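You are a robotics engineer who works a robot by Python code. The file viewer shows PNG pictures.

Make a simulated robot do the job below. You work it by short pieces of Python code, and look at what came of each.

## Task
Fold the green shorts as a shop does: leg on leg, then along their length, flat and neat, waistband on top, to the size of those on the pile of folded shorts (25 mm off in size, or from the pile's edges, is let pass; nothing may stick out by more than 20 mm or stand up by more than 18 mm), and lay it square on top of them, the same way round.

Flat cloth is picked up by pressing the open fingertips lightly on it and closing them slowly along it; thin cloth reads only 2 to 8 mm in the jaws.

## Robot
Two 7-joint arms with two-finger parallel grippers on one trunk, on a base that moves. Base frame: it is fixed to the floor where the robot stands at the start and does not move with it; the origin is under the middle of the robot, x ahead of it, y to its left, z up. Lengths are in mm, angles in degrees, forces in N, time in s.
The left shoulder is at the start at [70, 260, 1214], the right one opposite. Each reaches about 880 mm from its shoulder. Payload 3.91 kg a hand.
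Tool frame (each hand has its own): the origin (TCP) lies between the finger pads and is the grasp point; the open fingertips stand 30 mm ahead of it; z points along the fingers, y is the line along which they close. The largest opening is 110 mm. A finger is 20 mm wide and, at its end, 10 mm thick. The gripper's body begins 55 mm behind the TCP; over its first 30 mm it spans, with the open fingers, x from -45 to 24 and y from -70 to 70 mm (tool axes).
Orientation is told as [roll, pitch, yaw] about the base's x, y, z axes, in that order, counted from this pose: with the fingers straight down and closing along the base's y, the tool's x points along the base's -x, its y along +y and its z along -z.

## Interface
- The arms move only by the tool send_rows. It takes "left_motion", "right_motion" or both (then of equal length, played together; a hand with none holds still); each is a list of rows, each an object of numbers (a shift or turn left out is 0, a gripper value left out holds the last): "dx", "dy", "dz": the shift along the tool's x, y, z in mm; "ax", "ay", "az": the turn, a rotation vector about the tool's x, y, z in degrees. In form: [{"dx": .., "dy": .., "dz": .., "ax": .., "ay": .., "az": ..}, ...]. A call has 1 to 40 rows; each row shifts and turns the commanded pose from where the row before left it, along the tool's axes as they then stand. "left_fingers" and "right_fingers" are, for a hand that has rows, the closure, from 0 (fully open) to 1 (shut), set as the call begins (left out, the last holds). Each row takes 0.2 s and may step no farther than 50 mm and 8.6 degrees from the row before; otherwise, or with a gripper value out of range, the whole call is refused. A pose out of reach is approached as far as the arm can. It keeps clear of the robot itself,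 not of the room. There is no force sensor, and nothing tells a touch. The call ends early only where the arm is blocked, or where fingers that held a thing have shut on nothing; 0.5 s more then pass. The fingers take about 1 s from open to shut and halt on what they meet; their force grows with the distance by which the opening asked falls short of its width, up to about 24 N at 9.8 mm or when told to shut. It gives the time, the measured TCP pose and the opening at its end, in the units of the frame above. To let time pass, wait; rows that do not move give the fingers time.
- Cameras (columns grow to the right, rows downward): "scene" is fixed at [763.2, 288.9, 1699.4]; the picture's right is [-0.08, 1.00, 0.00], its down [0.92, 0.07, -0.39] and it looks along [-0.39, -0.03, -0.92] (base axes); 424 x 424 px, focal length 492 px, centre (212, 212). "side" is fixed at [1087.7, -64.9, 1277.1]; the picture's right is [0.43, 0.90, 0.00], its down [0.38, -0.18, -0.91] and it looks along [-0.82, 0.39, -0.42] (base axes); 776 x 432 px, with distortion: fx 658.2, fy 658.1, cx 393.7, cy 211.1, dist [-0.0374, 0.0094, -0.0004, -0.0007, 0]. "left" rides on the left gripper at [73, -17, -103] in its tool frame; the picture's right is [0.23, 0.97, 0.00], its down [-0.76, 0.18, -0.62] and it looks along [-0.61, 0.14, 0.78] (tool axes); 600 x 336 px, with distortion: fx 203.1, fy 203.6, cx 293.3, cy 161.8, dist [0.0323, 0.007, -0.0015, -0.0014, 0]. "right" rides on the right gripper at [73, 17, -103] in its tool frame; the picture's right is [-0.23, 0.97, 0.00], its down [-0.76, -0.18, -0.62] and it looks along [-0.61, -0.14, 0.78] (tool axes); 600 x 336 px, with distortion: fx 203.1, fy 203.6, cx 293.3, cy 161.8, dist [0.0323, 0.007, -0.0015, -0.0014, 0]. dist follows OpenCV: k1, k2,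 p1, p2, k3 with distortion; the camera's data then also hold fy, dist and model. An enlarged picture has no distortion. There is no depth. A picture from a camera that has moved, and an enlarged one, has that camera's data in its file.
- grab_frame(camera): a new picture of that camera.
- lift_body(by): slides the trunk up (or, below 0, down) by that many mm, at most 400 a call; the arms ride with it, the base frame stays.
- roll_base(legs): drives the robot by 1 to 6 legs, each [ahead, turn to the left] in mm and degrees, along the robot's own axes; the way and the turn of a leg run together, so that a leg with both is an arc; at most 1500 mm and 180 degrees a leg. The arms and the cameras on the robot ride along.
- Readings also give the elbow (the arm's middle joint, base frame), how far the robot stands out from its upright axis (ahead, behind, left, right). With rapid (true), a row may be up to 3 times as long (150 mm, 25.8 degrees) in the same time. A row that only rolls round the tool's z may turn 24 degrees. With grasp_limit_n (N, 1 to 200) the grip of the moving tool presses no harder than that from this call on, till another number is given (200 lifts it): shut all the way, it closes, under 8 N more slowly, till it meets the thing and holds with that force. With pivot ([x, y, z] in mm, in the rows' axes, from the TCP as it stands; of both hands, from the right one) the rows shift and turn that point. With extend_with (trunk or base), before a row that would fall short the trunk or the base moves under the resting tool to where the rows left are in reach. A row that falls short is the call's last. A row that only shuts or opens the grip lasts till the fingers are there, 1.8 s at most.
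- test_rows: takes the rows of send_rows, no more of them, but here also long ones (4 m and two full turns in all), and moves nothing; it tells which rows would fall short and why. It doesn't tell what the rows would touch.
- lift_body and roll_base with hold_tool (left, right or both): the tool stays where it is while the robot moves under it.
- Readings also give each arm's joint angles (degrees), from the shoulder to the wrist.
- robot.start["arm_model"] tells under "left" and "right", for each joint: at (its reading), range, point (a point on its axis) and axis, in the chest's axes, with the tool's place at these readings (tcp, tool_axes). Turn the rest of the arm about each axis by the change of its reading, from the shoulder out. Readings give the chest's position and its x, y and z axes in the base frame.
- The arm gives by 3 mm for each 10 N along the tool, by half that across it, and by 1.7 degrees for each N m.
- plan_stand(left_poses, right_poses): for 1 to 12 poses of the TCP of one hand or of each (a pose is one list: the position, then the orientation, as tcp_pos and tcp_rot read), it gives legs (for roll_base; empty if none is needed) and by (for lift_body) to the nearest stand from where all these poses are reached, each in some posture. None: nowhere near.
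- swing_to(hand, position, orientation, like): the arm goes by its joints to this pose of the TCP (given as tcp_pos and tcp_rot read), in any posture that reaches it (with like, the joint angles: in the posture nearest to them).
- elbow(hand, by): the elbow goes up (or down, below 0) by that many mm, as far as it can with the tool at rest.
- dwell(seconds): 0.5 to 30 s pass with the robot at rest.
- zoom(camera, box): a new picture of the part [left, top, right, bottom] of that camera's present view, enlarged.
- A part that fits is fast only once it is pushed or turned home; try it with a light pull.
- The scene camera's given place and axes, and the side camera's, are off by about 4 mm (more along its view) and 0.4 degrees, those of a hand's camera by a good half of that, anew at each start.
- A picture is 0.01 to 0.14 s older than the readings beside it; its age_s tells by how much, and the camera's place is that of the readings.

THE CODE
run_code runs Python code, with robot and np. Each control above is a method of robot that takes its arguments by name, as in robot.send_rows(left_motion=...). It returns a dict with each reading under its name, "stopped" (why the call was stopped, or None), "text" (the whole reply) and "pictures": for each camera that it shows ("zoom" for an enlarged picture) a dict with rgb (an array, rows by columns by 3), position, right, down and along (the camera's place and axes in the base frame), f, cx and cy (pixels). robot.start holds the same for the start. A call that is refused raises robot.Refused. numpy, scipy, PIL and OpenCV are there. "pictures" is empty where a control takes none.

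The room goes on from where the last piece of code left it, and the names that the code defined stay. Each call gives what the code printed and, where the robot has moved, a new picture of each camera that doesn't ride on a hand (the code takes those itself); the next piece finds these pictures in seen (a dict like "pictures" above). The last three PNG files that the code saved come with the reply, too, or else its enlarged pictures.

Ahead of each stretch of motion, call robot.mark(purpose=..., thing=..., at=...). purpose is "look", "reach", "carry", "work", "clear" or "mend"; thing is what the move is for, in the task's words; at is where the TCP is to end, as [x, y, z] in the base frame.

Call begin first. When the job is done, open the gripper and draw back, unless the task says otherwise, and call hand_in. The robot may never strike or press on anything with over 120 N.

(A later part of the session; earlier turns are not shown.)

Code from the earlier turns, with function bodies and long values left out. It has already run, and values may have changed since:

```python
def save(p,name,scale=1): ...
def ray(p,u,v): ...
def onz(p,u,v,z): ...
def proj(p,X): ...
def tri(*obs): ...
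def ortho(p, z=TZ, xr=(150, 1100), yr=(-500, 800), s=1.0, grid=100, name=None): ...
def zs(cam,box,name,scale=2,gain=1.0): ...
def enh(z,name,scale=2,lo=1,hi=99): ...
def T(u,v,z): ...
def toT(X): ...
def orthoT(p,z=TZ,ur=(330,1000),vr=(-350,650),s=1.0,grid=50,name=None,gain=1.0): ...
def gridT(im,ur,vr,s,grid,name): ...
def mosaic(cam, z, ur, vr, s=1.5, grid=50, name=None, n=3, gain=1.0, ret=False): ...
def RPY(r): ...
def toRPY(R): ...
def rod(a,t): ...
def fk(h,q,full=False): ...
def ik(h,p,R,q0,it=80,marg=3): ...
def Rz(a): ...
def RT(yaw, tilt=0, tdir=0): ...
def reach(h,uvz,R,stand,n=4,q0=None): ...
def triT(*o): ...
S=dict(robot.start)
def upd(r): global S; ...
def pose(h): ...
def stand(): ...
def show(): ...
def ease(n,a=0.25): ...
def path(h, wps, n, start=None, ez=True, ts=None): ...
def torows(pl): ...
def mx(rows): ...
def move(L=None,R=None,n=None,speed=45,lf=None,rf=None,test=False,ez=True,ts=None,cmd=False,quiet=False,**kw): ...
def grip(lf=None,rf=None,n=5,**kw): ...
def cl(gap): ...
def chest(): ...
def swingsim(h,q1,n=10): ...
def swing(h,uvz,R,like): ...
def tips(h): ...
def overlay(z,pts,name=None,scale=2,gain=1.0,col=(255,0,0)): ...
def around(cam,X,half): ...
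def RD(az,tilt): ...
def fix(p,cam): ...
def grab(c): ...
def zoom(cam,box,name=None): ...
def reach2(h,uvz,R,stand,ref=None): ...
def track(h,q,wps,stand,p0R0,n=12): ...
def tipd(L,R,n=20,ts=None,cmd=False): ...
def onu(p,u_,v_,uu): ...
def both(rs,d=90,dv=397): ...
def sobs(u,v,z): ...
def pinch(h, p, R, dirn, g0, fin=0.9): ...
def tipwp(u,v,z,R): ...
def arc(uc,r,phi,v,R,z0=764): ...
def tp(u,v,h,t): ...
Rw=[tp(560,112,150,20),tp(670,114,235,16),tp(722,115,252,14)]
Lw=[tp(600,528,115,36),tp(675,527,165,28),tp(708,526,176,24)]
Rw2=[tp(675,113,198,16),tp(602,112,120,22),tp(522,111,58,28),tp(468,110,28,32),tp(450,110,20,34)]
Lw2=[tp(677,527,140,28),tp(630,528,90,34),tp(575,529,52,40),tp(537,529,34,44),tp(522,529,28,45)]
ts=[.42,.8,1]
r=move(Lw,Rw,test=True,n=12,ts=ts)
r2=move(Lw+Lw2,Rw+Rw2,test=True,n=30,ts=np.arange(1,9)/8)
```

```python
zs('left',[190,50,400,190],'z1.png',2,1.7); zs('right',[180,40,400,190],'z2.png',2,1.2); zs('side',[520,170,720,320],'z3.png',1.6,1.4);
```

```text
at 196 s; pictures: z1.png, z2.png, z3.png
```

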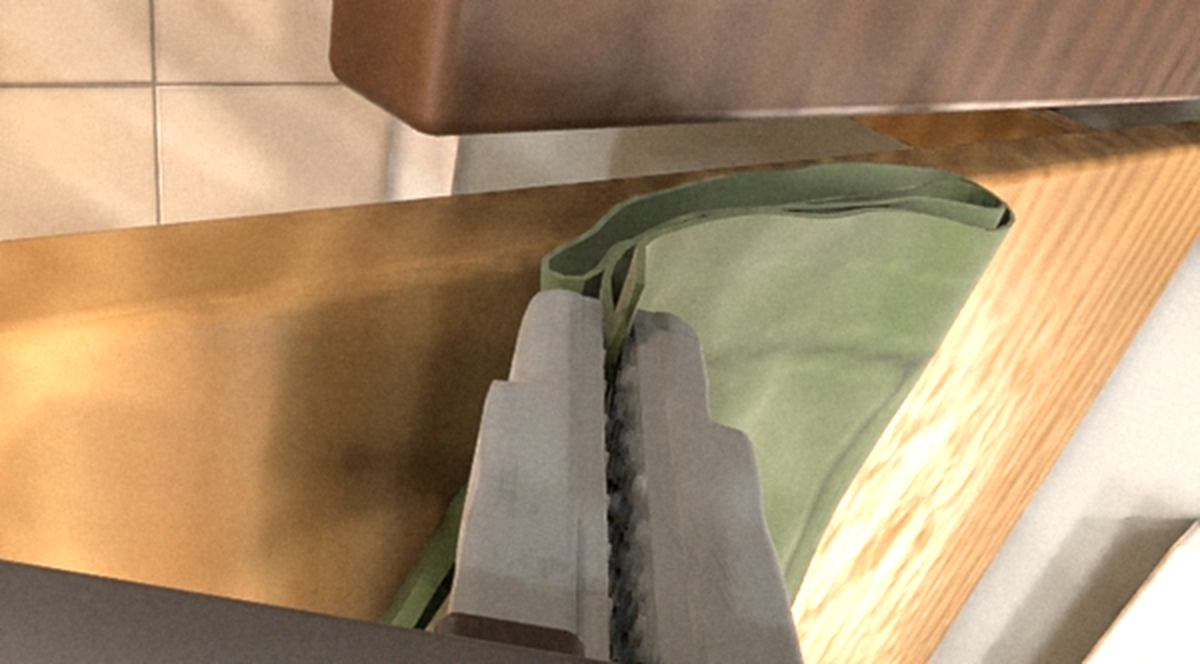

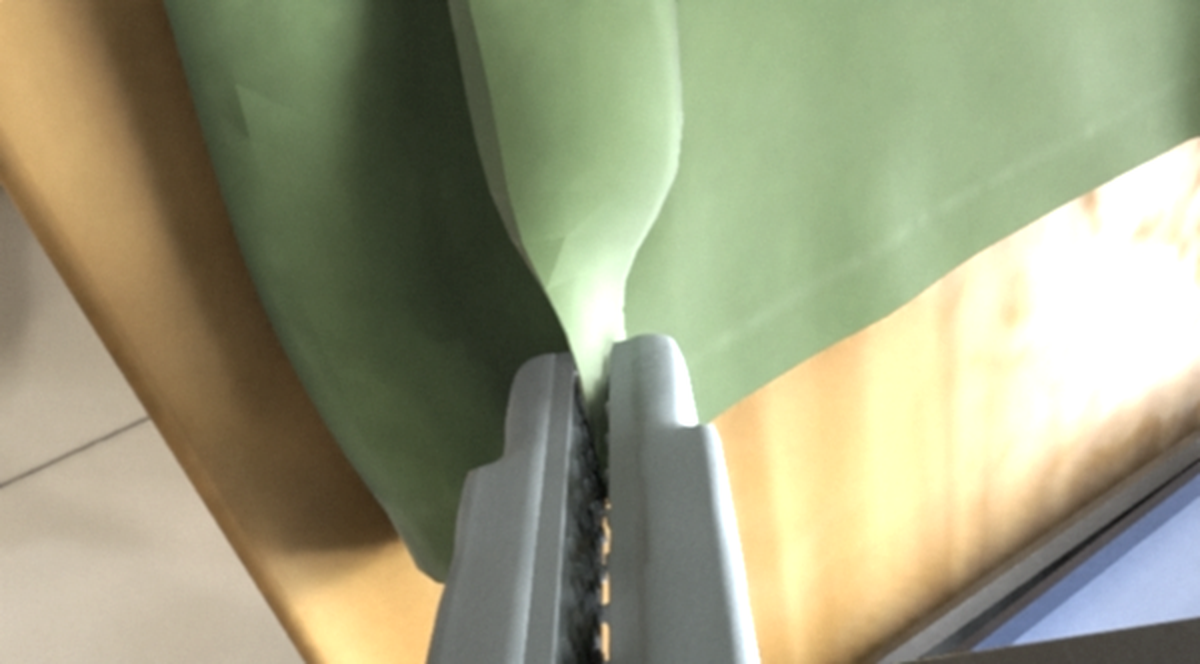

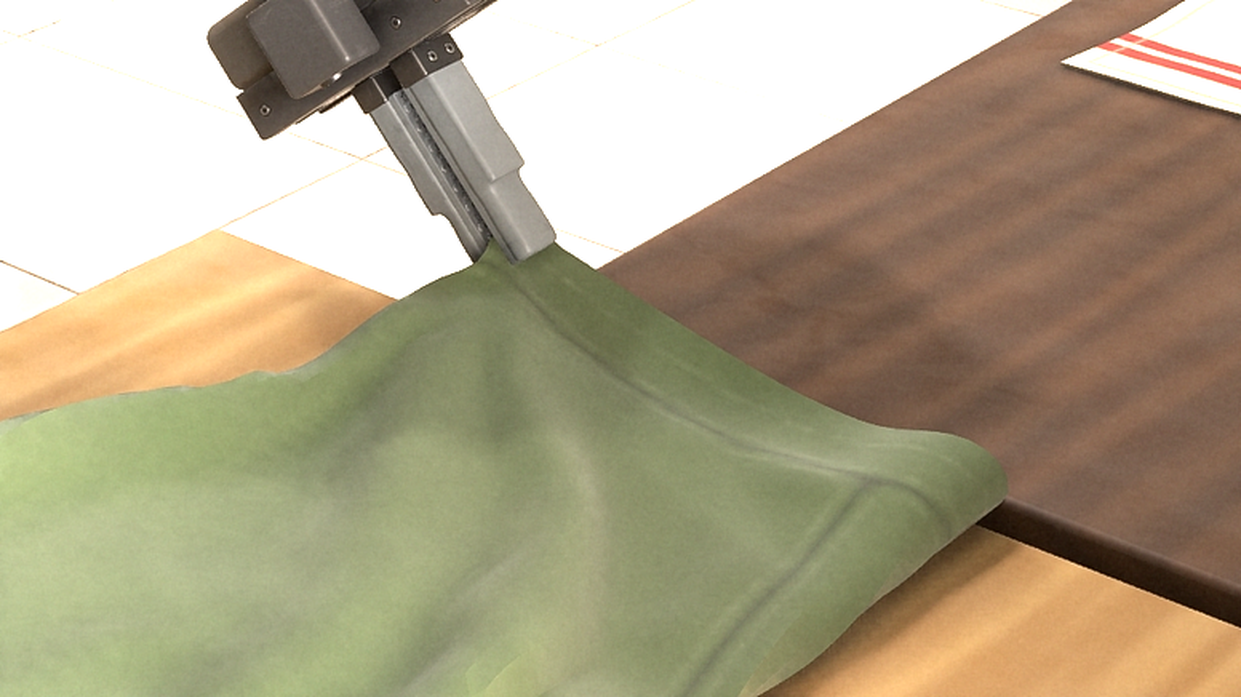

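```python
Lw=[tp(512,529,20,45)]; Rw=[tp(441,110,18,30)]
r=move(Lw,Rw,test=True,n=3,cmd=True)
Lw2=[tp(494,529,25,45),tp(465,530,70,38),tp(465,530,140,25)]; Rw2=[tp(418,110,22,20),tp(400,112,45,12),tp(420,125,110,5)]
r2=move(Lw+Lw2,Rw+Rw2,test=True,n=14,cmd=True,ts=[.2,.45,.7,1])
if 'every row' in r['text'] and 'every row' in r2['text']:
    robot.mark(purpose='work',thing='green shorts: fold leg on leg',at=list(T(426,110,808)))
    move(Lw,Rw,n=3,cmd=True,quiet=True)
    robot.mark(purpose='clear',thing='green shorts',at=list(T(417,125,904)))
    grip(lf=cl(15),rf=cl(15),n=2)
    move(Lw2,Rw2,n=9,cmd=True,ts=[.33,.66,1])
    zs('side',[280,160,720,432],'z3.png',1.6,1.2);mosaic('scene',770,(330,900),(0,580),1.7,50,'o2.png',2,1.3); save(grab('right'),'r1.png',2)
```

```text
3 [4.6 1.4] every row is in reach
14 [21.9  3.7] left hand would fall short: row 6, 10, 12, 13, 14 (row 6: the arm can't take that pose from this posture; short by 5.0 mm and 0.0 degrees; the last pose is in reach with the trunk moved by 50.0 mm; with extend_with the robot looks for a place from which the rows are in reach)
at 196 s; pictures: scene, side
```

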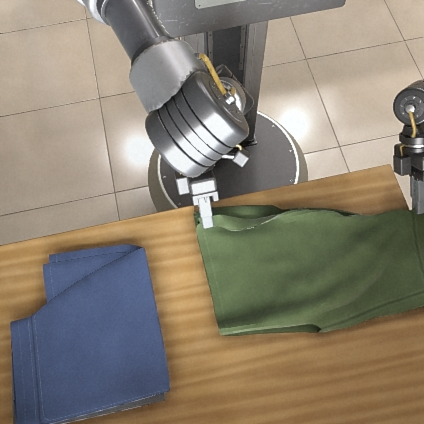

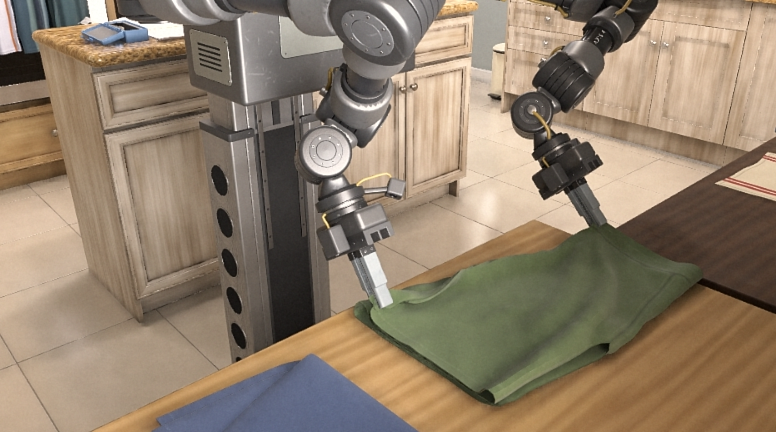

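```python
Lw2=[tp(492,529,24,32),tp(475,530,55,15),tp(485,530,125,3)]
r2=move(Lw+Lw2,Rw+Rw2,test=True,n=14,cmd=True,ts=[.2,.45,.7,1])
if 'every row' in r2['text']:
    robot.mark(purpose='work',thing='green shorts: fold leg on leg',at=list(T(426,110,808)))
    move(Lw,Rw,n=3,cmd=True,quiet=True)
    robot.mark(purpose='clear',thing='green shorts',at=list(T(417,125,904)))
    grip(lf=cl(15),rf=cl(15),n=2)
    move(Lw2,Rw2,n=9,cmd=True,ts=[.33,.66,1])
    zs('side',[280,160,720,432],'z3.png',1.6,1.2);mosaic('scene',770,(330,900),(0,580),1.7,50,'o2.png',2,1.3); save(grab('right'),'r1.png',2)
```

```text
14 [20.3  5.8] every row is in reach
rows 9
t 199.4 stopped None stand [  36.7  268.5    0.2 1188.8]
left T [488.2 529.9 806.5] z [ 69.  -0. -72.] x [  0. 100.   0.] gap 15.1 q [73.2, 49.3, -118.3, 130.6, -25.5, -73.8, 42.6] elb [ 359.  793. 1098.]
right T [414.2 110.7 812.2] z [ 42.  -0. -91.] x [  0. 100.  -0.] gap 14.9 q [94.8, -1.8, -138.4, 136.2, -69.6, -47.3, -42.1] elb [ 486.   37. 1197.]
OFF left [   4.8   -0.1 -112.5]
OFF right [ -3.2 -14.3 -91.7]
at 199 s; pictures: scene, side, z3.png, o2.png, r1.png
```

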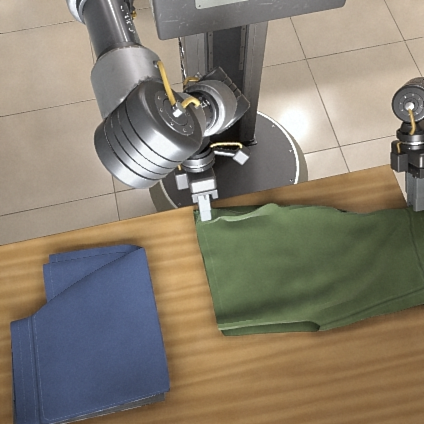

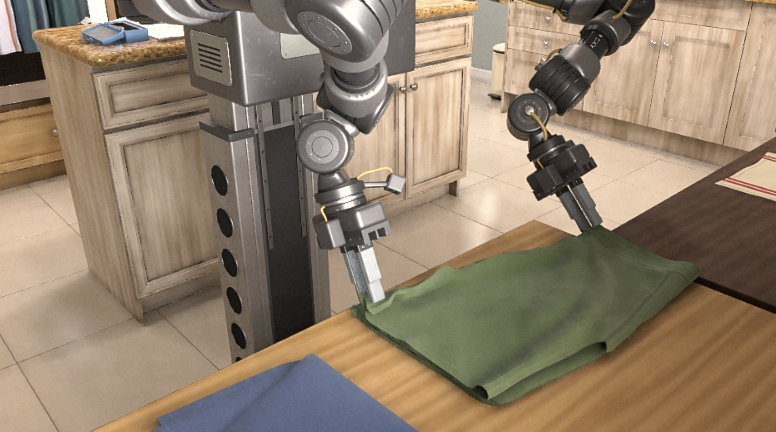

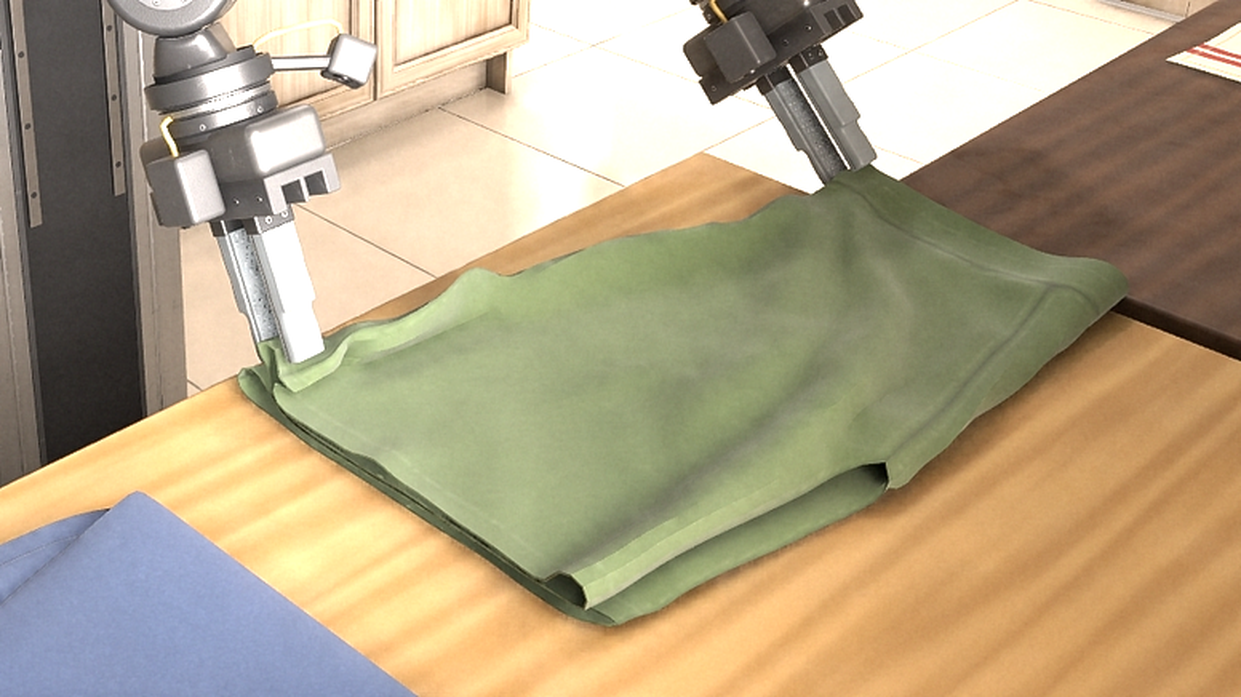

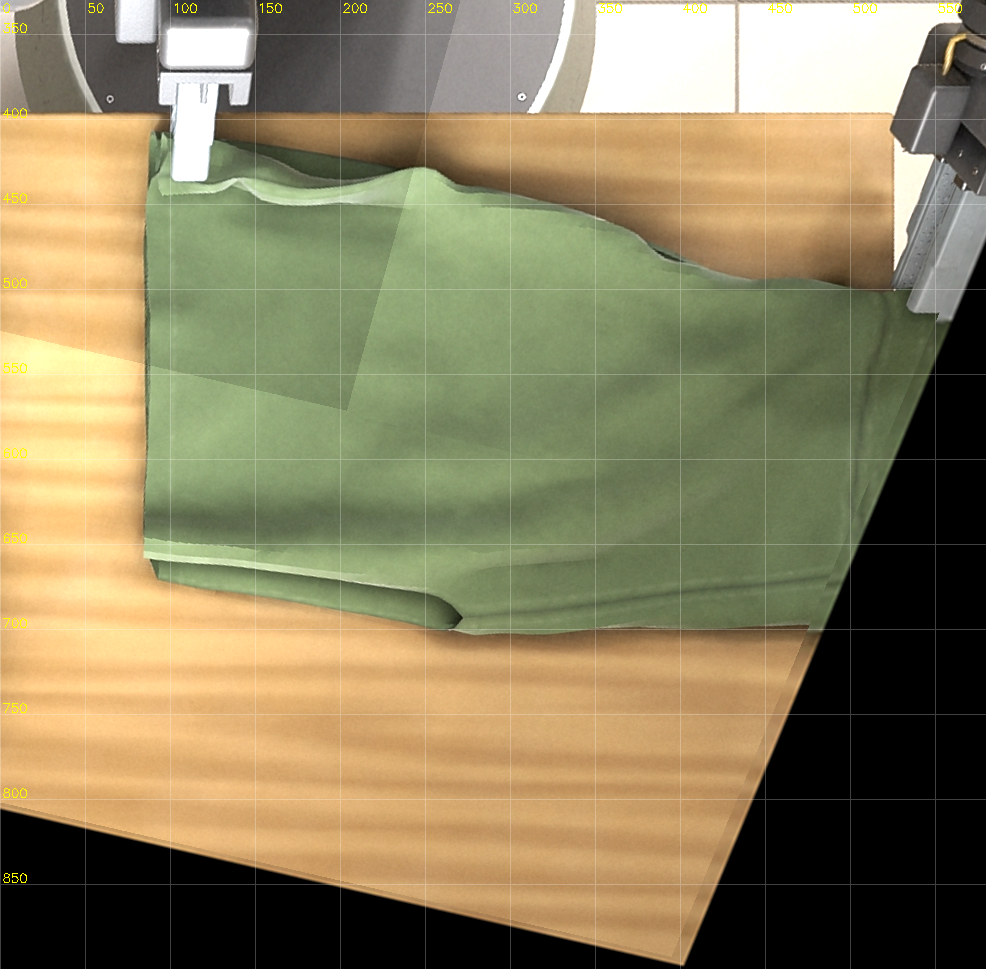

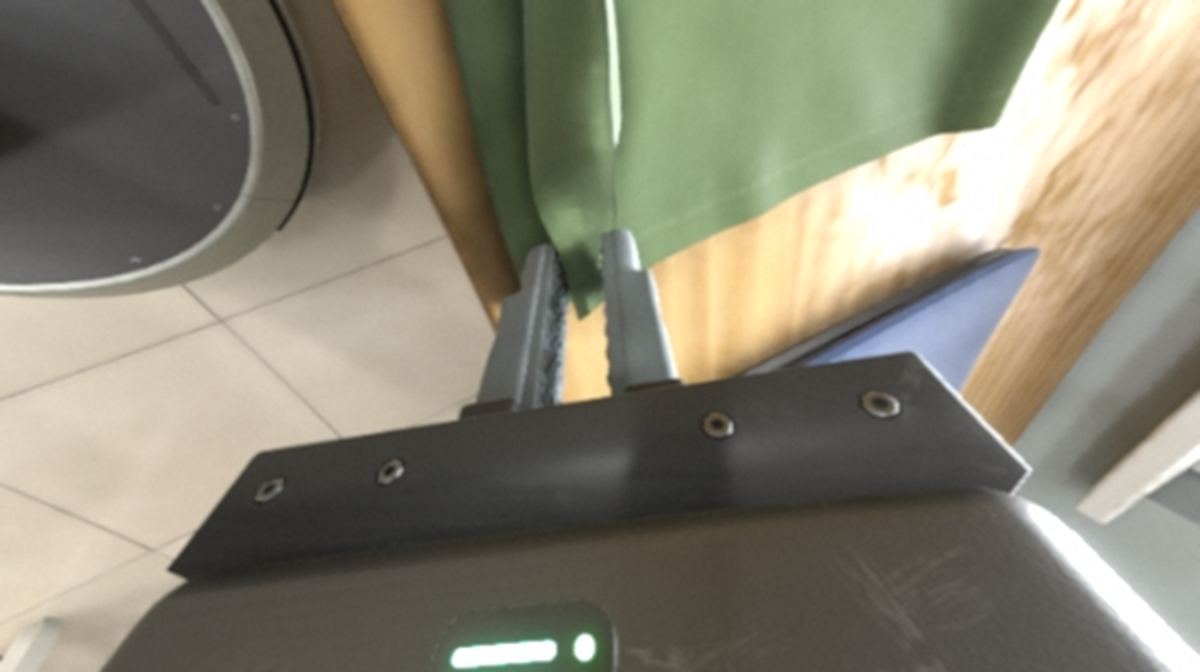

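```python
print(S['text'][:600])
Lw2=[tp(502,530,50,42),tp(510,530,130,28)]; Rw2=[tp(418,111,45,20),tp(425,125,120,8)]
r2=move(Lw2,Rw2,test=True,n=9,ts=[.4,1])
```

```text
time: 199.4
left_tcp_pos: [304.8, 652.9, 806.5]
left_tcp_rot: [43.7, 0.0, -72.5]
left_finger_gap: 15.1
left_joint angles: [73.2, 49.3, -118.3, 130.6, -25.5, -73.8, 42.6]
left_elbow: [102.0, 865.0, 1098.0]
left hand out of reach, approached as far as the arm can: row 2 (row 2: the arm can't take that pose from this posture; short by 5.0 mm and 4.0 degrees)
right_tcp_pos: [361.2, 230.9, 812.2]
right_tcp_rot: [24.6, -0.2, -72.5]
right_finger_gap: 14.9
right_joint angles: [94.8, -1.8, -138.4, 136.2, -69.6, -47.3, -42.1]
right_elbow: [452.0, 182.0, 1197.0]
left joints allow a turn about the tool's 
9 [20.2  3.1] every row is in reach
at 199 s; pictures: scene, side
```

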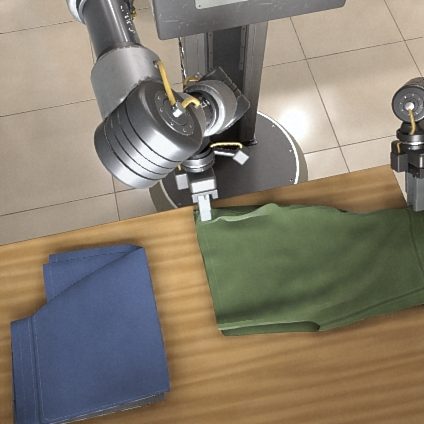

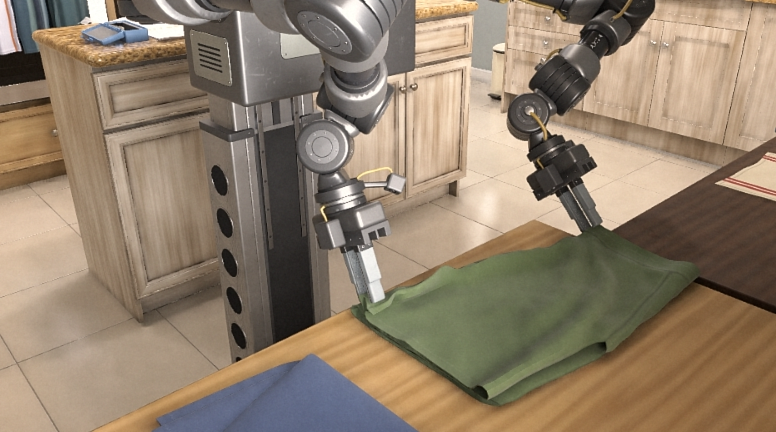

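```python
print(S['text'][600:1200])
r=move(Lw2,Rw2,n=9,ts=[.4,1],lf=cl(20),rf=cl(22))
print([l for l in r['text'].split('\n') if 'reach' in l or 'short' in l])
A1=zs('side',[300,190,720,420],'z3.png',1.7,1.2);M1,M1Z=mosaic('scene',770,(330,780),(0,580),1.9,50,'o2.png',2,1.3,True); zs('right',[150,0,450,190],'z1.png',2,1.2)
```

```text
z of: [240.0, -140.0]
right joints allow a turn about the tool's z of: [210.0, -130.0]
trunk travel left (down, up): [-699.0, 241.0]
robot x, y, heading: [-46.3, 267.0, 17.8]
stands out: [520.0, 280.0, 610.0, 330.0]
chest position: [-44.6, 264.1, 1188.8]
chest axes: [[0.953, 0.3029, 0.0], [-0.3029, 0.953, -0.0007], [-0.0002, 0.0007, 1.0]]
rows 9
t 201.7 stopped None stand [  36.7  268.5    0.2 1189.6]
left T [495.8 529.3 920.6] z [ 47.  -0. -88.] x [ -0. 100.  -0.] gap 20.2 q [106.0, 38.4, -121.2, 138.1, -69.2, -34.6, 95.9] elb [ 412.  739. 1261.]
right T [421.2 124.8 914. ] z [ 13.  -0. -99.] x [ -0. 100.  -0.] gap 22.0 q [111.2, 12.6, -122.2, 135.9, -59.8, -10.5, -63.4] elb [ 463.  -53. 1310.]
[]
at 202 s; pictures: scene, side, z3.png, o2.png, z1.png
```

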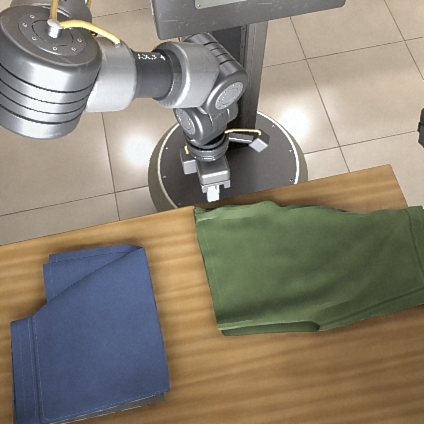

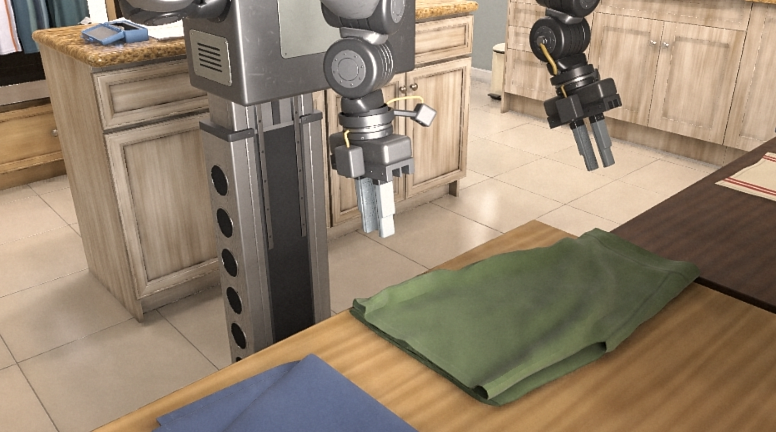

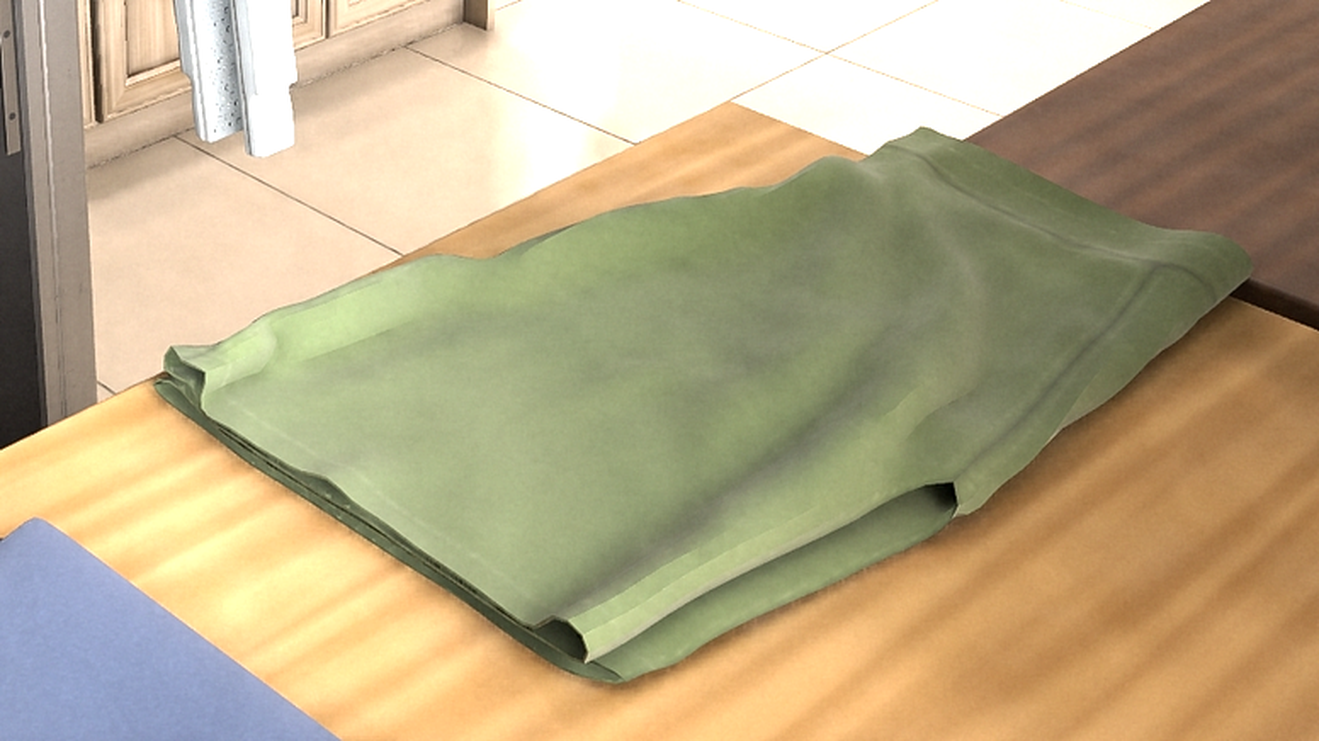

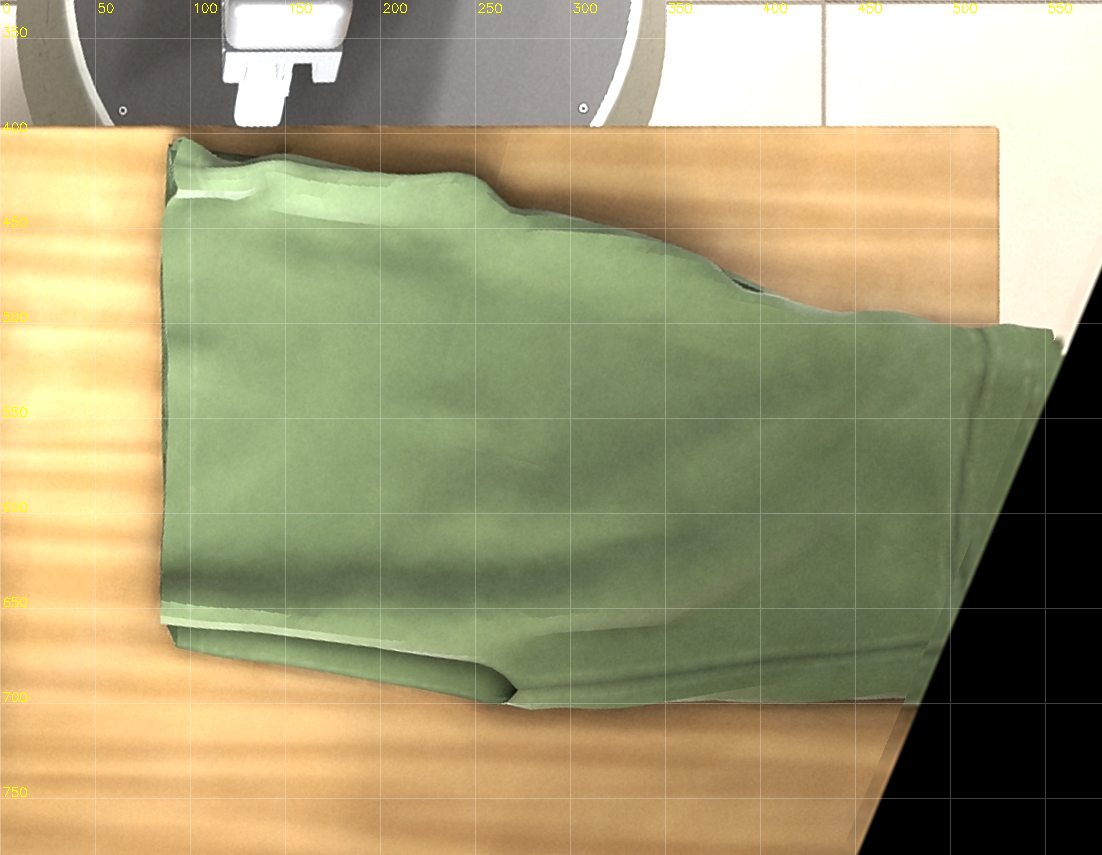

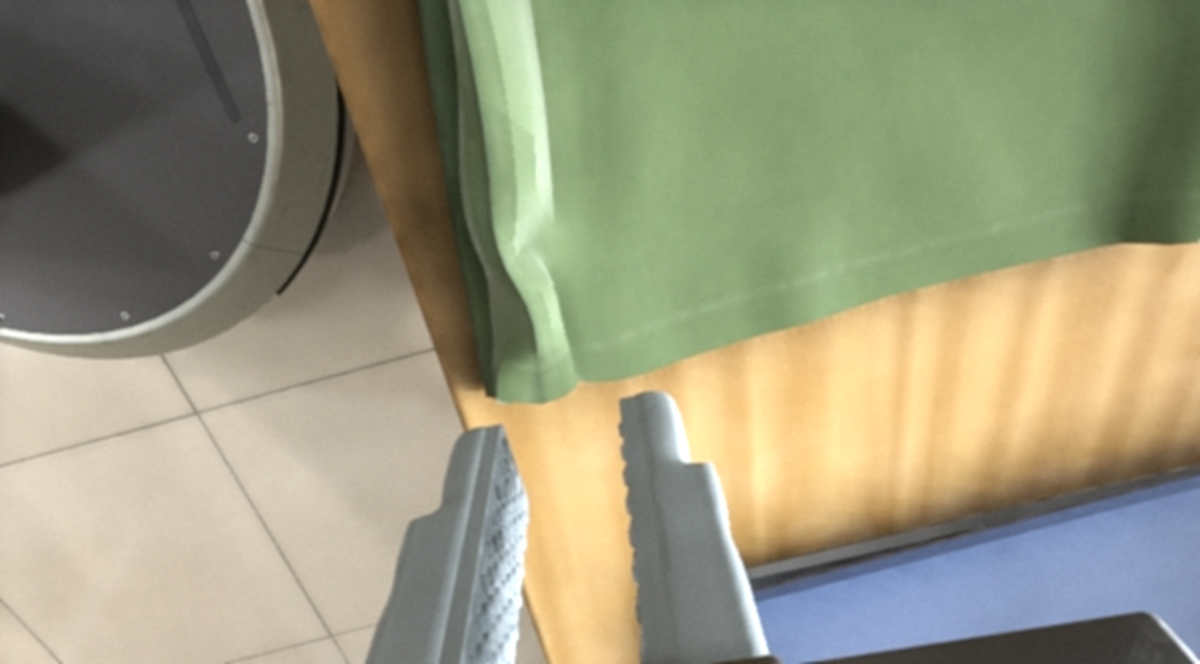

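```python
sc=grab('scene')
for nm,a,b in[('H1 tab',(172,347),(403,95)),('tab inner',(205,375),(431,93)),('I1 top',(580,630),(657,85)),('I2',(622,682),(670,93)),('bump',(440,255),(421,243)),('W1',(921,127),(503,553)),('crotch top',(953,485),(694,271)),('seam/band',(1180,266),(668,492))]:
    print(nm,triT((A1,a[0]/1.7,a[1]/1.7),sobs(b[0],b[1],770)))
B=zoom('side',[140,335,430,432]); save(B,'z1.png',1.7)
PB,PBZ=mosaic('scene',795,(400,800),(-350,50),2.4,50,'o1.png',2,1.2,True)
L6=grab('left'); zs('left',[150,0,480,190],'z2.png',2,1.5)
```

```text
H1 tab (array([407.7,  93.7, 782.6]), [0.9, 0.9])
tab inner (array([434.1,  91.3, 781.2]), [1.7, 1.7])
I1 top (array([655.8,  82.7, 781.2]), [3.5, 3.5])
I2 (array([666.8,  92.9, 758.4]), [1.7, 1.7])
bump (array([428.2, 241.9, 781.4]), [2.7, 2.7])
W1 (array([505.5, 551.8, 773.3]), [1.5, 1.5])
crotch top (array([694.2, 270.1, 773.1]), [0.2, 0.2])
seam/band (array([676.5, 487.9, 783.9]), [6.9, 6.9])
at 202 s; pictures: z1.png, o1.png, z2.png
```

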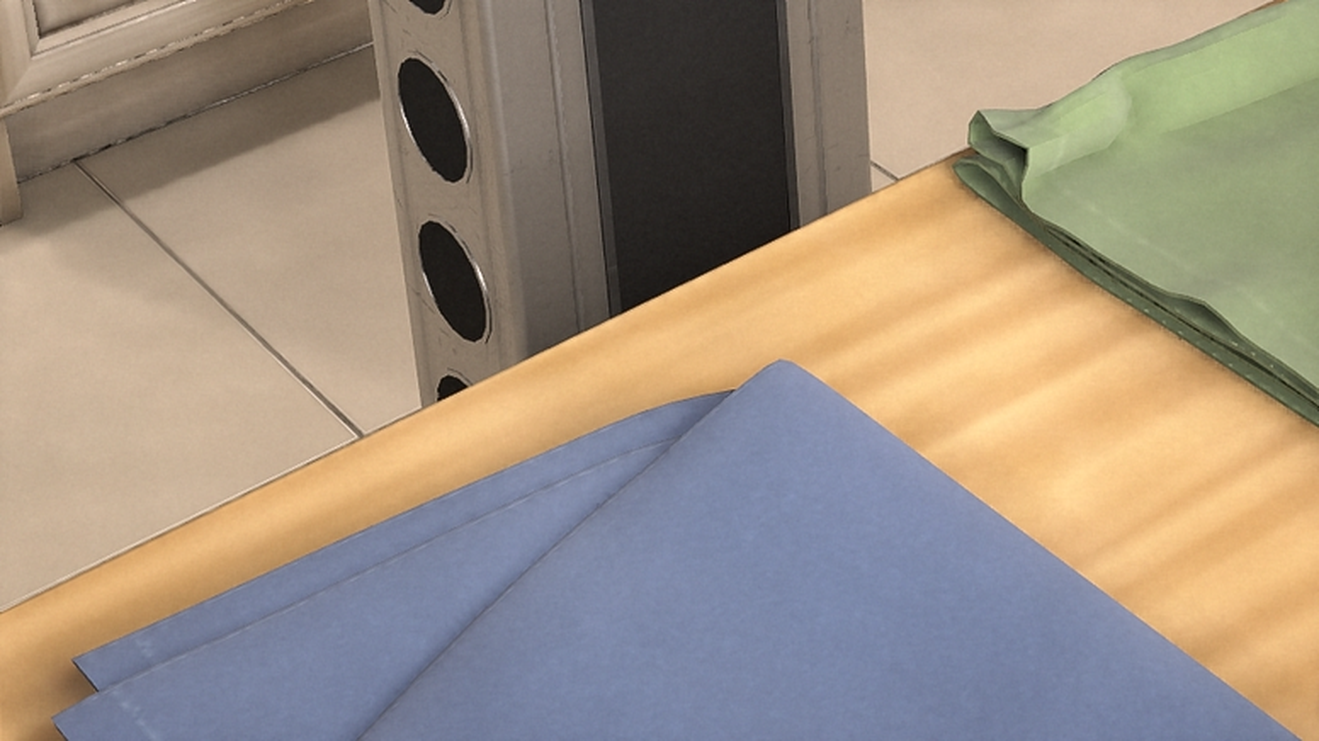

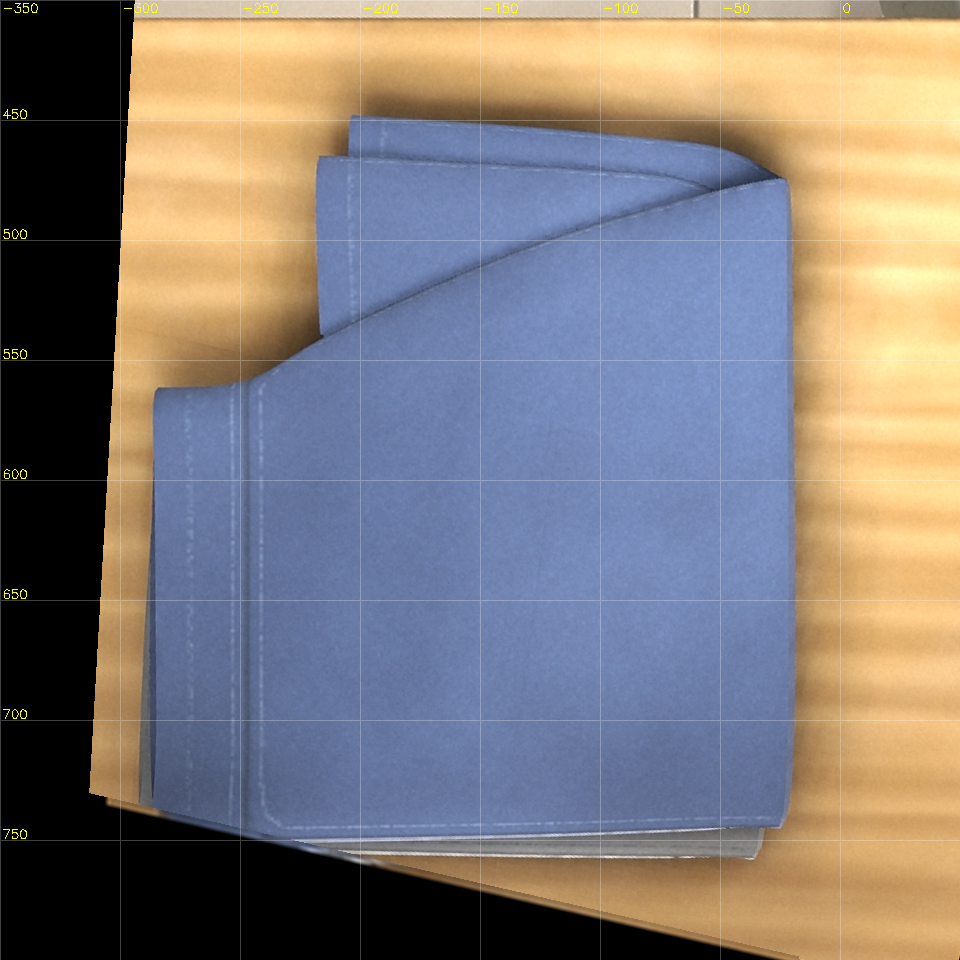

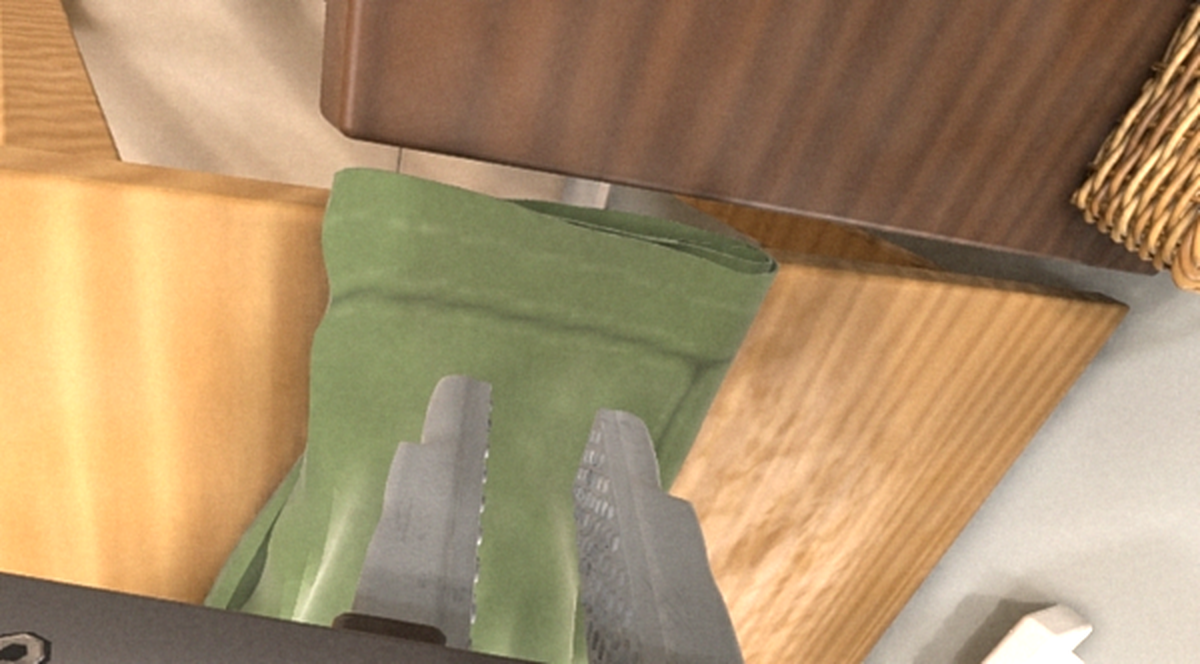

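```python
for nm,a,b in[('fold near',(783,360),(475,-23)),('hem upper',(52,718),(465,-217)),('hem lower',(74,658),(448,-204))]:
    print(nm,triT((B,a[0]/1.7,a[1]/1.7),sobs(b[0],b[1],795)))
ZLb=zoom('left',[150,0,480,190])
for nm,uv,z in[('W1 corner',(338,171),775),('band mid',(530,205),772),('lower mid',(640,213),762),('far corner',(776,266),775),('dark corner',(345,135),760),('dark edge',(900,240),760),('table edge',(150,168),760),('table edge',(950,285),760)]: print(nm,toT(onz(ZLb,uv[0]/2,uv[1]/2,z)))
def OR(lv,lu,yaw=-180): return RT(0,lv,90)@RT(0).T@RT(yaw,lu,0)
def emu(wps,cand):
    u,v,hd,cz=stand(); Rr=Rz(hd-cand[2]); out=[]
    for p,R in wps:
        q=Rr@(np.array(p,float)-[cand[0],cand[1],cand[3]])+[u,v,cz]; out.append((tuple(q),Rr@R))
    return out
def emutest(L,R,cand,n=None):
    L=emu(L,cand);R=emu(R,cand); k=len(L); n=n or 3*k
    a={h+'_motion':torows(path(h,w,n,None,False,np.arange(1,k+1)/k)) for h,w in(('left',L),('right',R))}
    t=robot.test_rows(**a)['text']; print(cand,t[:420]); return t
def tw(u,v,z,lv,lu): return tipwp(u,v,z,OR(lv,lu))
LA=[((600,560,920),RT(-135,10,0)),tw(678,535,850,-12,0),tw(678,535,767,-12,0),tw(678,512,767,-12,0),tw(678,440,880,-5,0),tw(678,300,985,5,0)]
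RA=[((470,300,920),RT(-135,10,0)),tw(530,535,850,-12,20),tw(530,535,767,-12,20),tw(530,512,767,-12,20),tw(530,440,880,-5,20),tw(530,300,985,5,20)]
for c in[(37,268,0,1189),(37,268,15,1189),(100,340,10,1189),(80,400,5,1189),(100,340,10,1280)]: emutest(LA,RA,c)
```

```text
fold near (array([469. , -25.2, 783.7]), [2.3, 2.3])
hem upper (array([ 455.9, -224.5,  777.5]), [3.3, 3.3])
hem lower (array([ 437.9, -211.6,  775.4]), [3.0, 3.0])
W1 corner [504.1 547.6 775. ]
band mid [571.2 544.3 772. ]
lower mid [626.3 543.8 762. ]
far corner [696.6 533.1 775. ]
dark corner [510.2 554.1 760. ]
dark edge [792.2 546.5 760. ]
table edge [456.6 538.5 760. ]
table edge [855.5 527.3 760. ]
(37, 268, 0, 1189) right hand would fall short: row 5, 6, 7, 8, 9, 10, 11, 12, 13, 14, 15, 16 (row 5: joint 2, 5 at its end (1 is at the shoulder); short by 98.0 mm and 14.0 degrees; another posture of the arm reaches the last pose; with extend_with the robot looks for a place from which the rows are in reach)
(37, 268, 15, 1189) left hand would fall short: row 6, 7, 8, 9, 10, 11, 12, 13, 14, 15, 16, 17, 18 (row 6: the arm would meet the other arm; short by 15.0 mm and 10.0 degrees; no clear posture reaches the last pose from here; it does with the base 450.0 mm ahead and 0.0 to the left and the trunk moved by -300.0; it does with the tool turned by [1.0, -30.0, -3.0] degrees about the base axes; with extend_with the robot looks for a place f
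(100, 340, 10, 1189) left hand would fall short: row 18 (row 18: joint 2 at its end (1 is at the shoulder); short by 64.0 mm and 4.0 degrees; no clear posture reaches the last pose from here; it does with the tool turned by [-9.0, -12.0, -1.0] degrees about the base axes; with extend_with the robot looks for a place from which the rows are in reach)
right hand would fall short: row 6, 7, 8, 9, 10, 11, 12, 13 (row 6: joint 2, 5 at its end
(80, 400, 5, 1189) left hand would fall short: row 17, 18 (row 17: joint 2 at its end (1 is at the shoulder); short by 24.0 mm and 1.0 degrees; no clear posture reaches the last pose from here; it does with the tool turned by [-16.0, -25.0, -2.0] degrees about the base axes; with extend_with the robot looks for a place from which the rows are in reach)
right hand would fall short: row 6, 7, 8, 9, 10, 11, 12 (row 6: joint 2, 5 at its en
(100, 340, 10, 1280) left hand would fall short: row 18 (row 18: joint 2 at its end (1 is at the shoulder); short by 65.0 mm and 4.0 degrees; no clear posture reaches the last pose from here; it does with the tool turned by [-9.0, -12.0, -1.0] degrees about the base axes; with extend_with the robot looks for a place from which the rows are in reach)
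right hand would fall short: row 6, 7, 8, 9, 10, 11, 12, 13 (row 6: joint 2, 5 at its end
at 202 s; pictures: scene, side, 382_zoom.png
```

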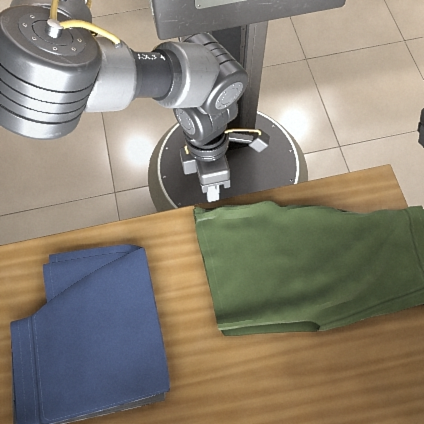

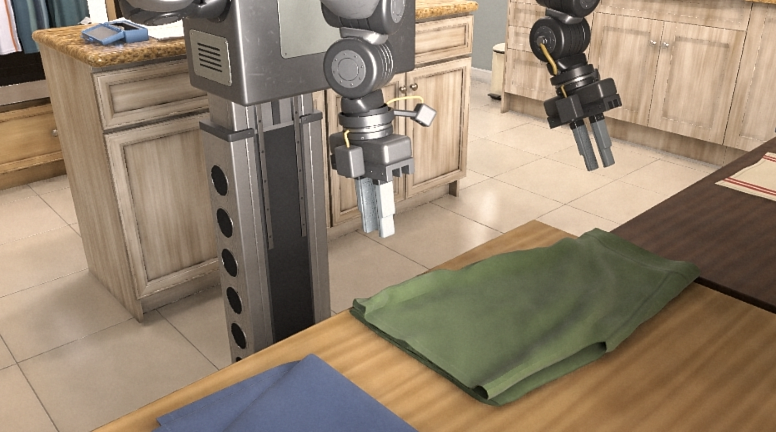

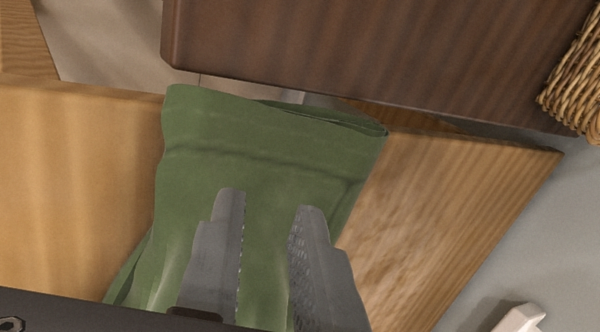

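```python
show(); print(stand())
import inspect
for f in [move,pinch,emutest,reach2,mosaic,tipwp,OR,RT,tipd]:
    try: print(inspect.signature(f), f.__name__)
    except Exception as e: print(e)
m=mosaic('scene',775,(360,800),(-330,620),name='m1.png',grid=50) 
p=grab('side'); save(p['rgb'],'side.png') if True else None
```

```text
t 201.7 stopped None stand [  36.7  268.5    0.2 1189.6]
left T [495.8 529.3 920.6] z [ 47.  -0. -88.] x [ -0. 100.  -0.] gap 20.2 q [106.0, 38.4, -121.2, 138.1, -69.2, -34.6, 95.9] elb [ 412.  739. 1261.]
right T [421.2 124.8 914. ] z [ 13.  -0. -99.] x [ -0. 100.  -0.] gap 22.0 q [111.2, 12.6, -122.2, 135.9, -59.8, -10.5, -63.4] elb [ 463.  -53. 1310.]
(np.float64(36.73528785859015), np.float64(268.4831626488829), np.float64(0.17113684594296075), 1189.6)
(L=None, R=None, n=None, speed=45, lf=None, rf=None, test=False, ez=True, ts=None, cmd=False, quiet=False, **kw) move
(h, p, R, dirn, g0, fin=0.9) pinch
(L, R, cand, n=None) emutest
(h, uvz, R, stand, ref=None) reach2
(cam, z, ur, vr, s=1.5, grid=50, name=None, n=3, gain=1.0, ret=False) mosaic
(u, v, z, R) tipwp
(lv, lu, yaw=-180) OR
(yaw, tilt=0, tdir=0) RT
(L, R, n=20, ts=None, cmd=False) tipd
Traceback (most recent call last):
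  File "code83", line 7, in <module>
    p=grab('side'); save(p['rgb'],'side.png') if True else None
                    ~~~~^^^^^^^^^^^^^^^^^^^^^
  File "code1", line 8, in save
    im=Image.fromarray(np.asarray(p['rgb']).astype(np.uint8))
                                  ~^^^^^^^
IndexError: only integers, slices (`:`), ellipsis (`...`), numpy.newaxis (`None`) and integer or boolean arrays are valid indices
at 202 s; pictures: m1.png
```

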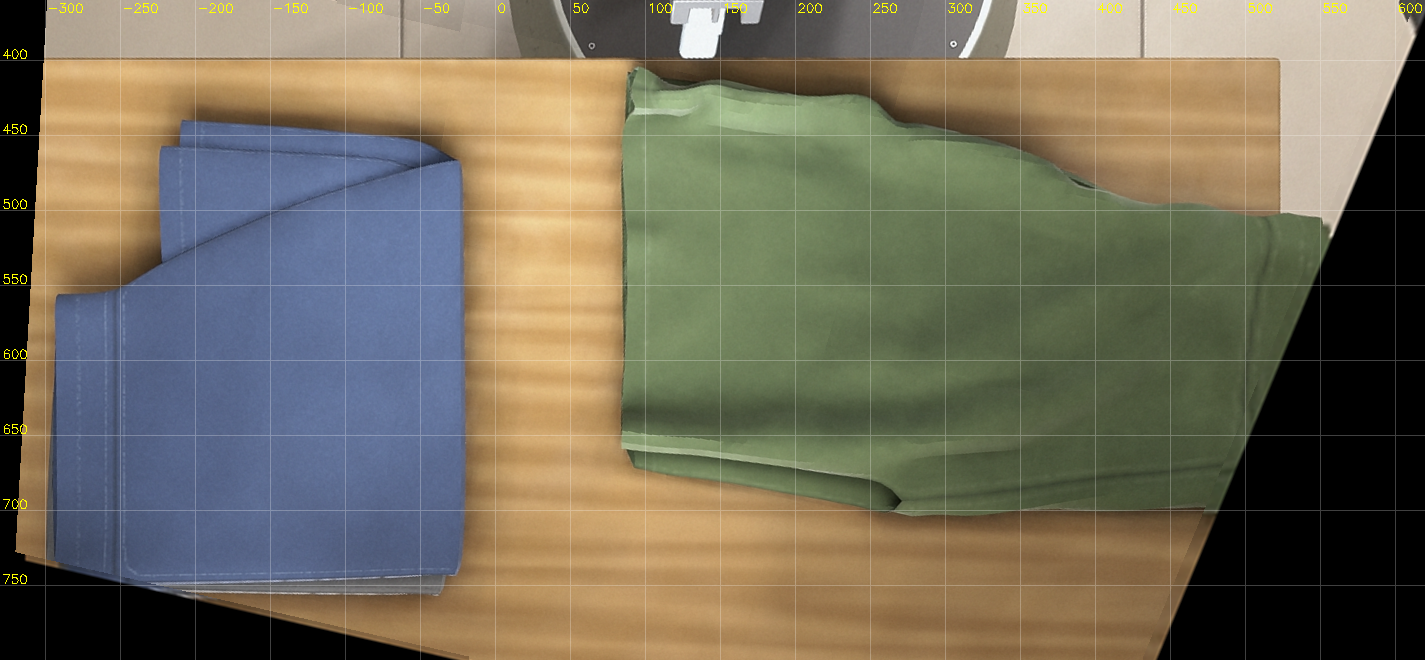

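```python
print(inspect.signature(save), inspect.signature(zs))
p=grab('side'); save(p,'side.png')
p=grab('left'); save(p,'left.png')
p=grab('scene'); save(p,'scene.png')
import dis
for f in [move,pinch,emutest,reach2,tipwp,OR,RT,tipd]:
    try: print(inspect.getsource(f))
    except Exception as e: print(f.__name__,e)
```

```text
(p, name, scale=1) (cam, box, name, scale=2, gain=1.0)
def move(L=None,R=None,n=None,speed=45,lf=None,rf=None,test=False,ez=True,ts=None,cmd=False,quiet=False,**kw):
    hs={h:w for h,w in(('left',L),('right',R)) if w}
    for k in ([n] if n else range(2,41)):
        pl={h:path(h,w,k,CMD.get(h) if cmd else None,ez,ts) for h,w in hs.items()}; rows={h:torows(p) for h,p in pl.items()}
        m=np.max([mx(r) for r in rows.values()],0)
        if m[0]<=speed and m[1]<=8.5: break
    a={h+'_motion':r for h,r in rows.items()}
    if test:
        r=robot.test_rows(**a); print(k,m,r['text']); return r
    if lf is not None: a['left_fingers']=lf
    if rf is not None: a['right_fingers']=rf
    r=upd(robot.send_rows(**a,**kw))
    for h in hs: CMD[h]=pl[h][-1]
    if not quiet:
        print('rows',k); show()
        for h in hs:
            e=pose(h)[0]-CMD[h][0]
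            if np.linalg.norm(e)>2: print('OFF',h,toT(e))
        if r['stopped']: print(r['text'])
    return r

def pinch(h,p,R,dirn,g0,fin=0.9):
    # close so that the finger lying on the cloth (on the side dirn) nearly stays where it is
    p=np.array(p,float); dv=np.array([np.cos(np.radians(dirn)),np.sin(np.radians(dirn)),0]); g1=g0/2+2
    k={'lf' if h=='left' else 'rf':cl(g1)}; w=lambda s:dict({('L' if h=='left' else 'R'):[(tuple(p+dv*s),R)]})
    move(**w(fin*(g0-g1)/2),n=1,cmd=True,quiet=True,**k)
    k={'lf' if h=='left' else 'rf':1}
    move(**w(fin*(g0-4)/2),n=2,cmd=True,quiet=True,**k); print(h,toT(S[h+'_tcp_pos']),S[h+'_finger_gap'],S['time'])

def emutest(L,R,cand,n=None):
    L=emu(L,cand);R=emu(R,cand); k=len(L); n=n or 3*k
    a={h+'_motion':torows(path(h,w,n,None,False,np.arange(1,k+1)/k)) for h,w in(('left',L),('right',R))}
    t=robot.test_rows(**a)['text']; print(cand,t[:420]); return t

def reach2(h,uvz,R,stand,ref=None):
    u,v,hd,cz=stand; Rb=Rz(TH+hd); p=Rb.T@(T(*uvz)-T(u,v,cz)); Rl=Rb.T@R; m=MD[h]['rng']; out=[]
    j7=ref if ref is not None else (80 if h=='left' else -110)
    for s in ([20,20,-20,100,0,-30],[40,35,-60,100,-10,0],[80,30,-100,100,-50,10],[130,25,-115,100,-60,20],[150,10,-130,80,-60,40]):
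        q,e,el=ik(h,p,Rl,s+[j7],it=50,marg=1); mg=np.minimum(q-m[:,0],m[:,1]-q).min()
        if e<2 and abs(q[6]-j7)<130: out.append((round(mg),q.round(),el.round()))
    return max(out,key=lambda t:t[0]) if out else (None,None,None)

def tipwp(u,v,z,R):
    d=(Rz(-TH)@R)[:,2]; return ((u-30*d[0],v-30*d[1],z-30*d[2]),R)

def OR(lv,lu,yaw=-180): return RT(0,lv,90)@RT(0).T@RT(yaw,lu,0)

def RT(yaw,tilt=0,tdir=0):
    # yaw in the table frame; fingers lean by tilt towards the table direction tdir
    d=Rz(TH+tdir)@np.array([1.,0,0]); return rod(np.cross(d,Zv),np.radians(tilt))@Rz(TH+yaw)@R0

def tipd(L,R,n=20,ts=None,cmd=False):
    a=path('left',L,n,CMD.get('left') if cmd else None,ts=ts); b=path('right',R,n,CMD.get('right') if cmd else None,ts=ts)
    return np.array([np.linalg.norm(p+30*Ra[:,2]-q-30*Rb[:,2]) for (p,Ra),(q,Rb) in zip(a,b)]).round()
at 202 s; pictures: side.png, left.png, scene.png
```

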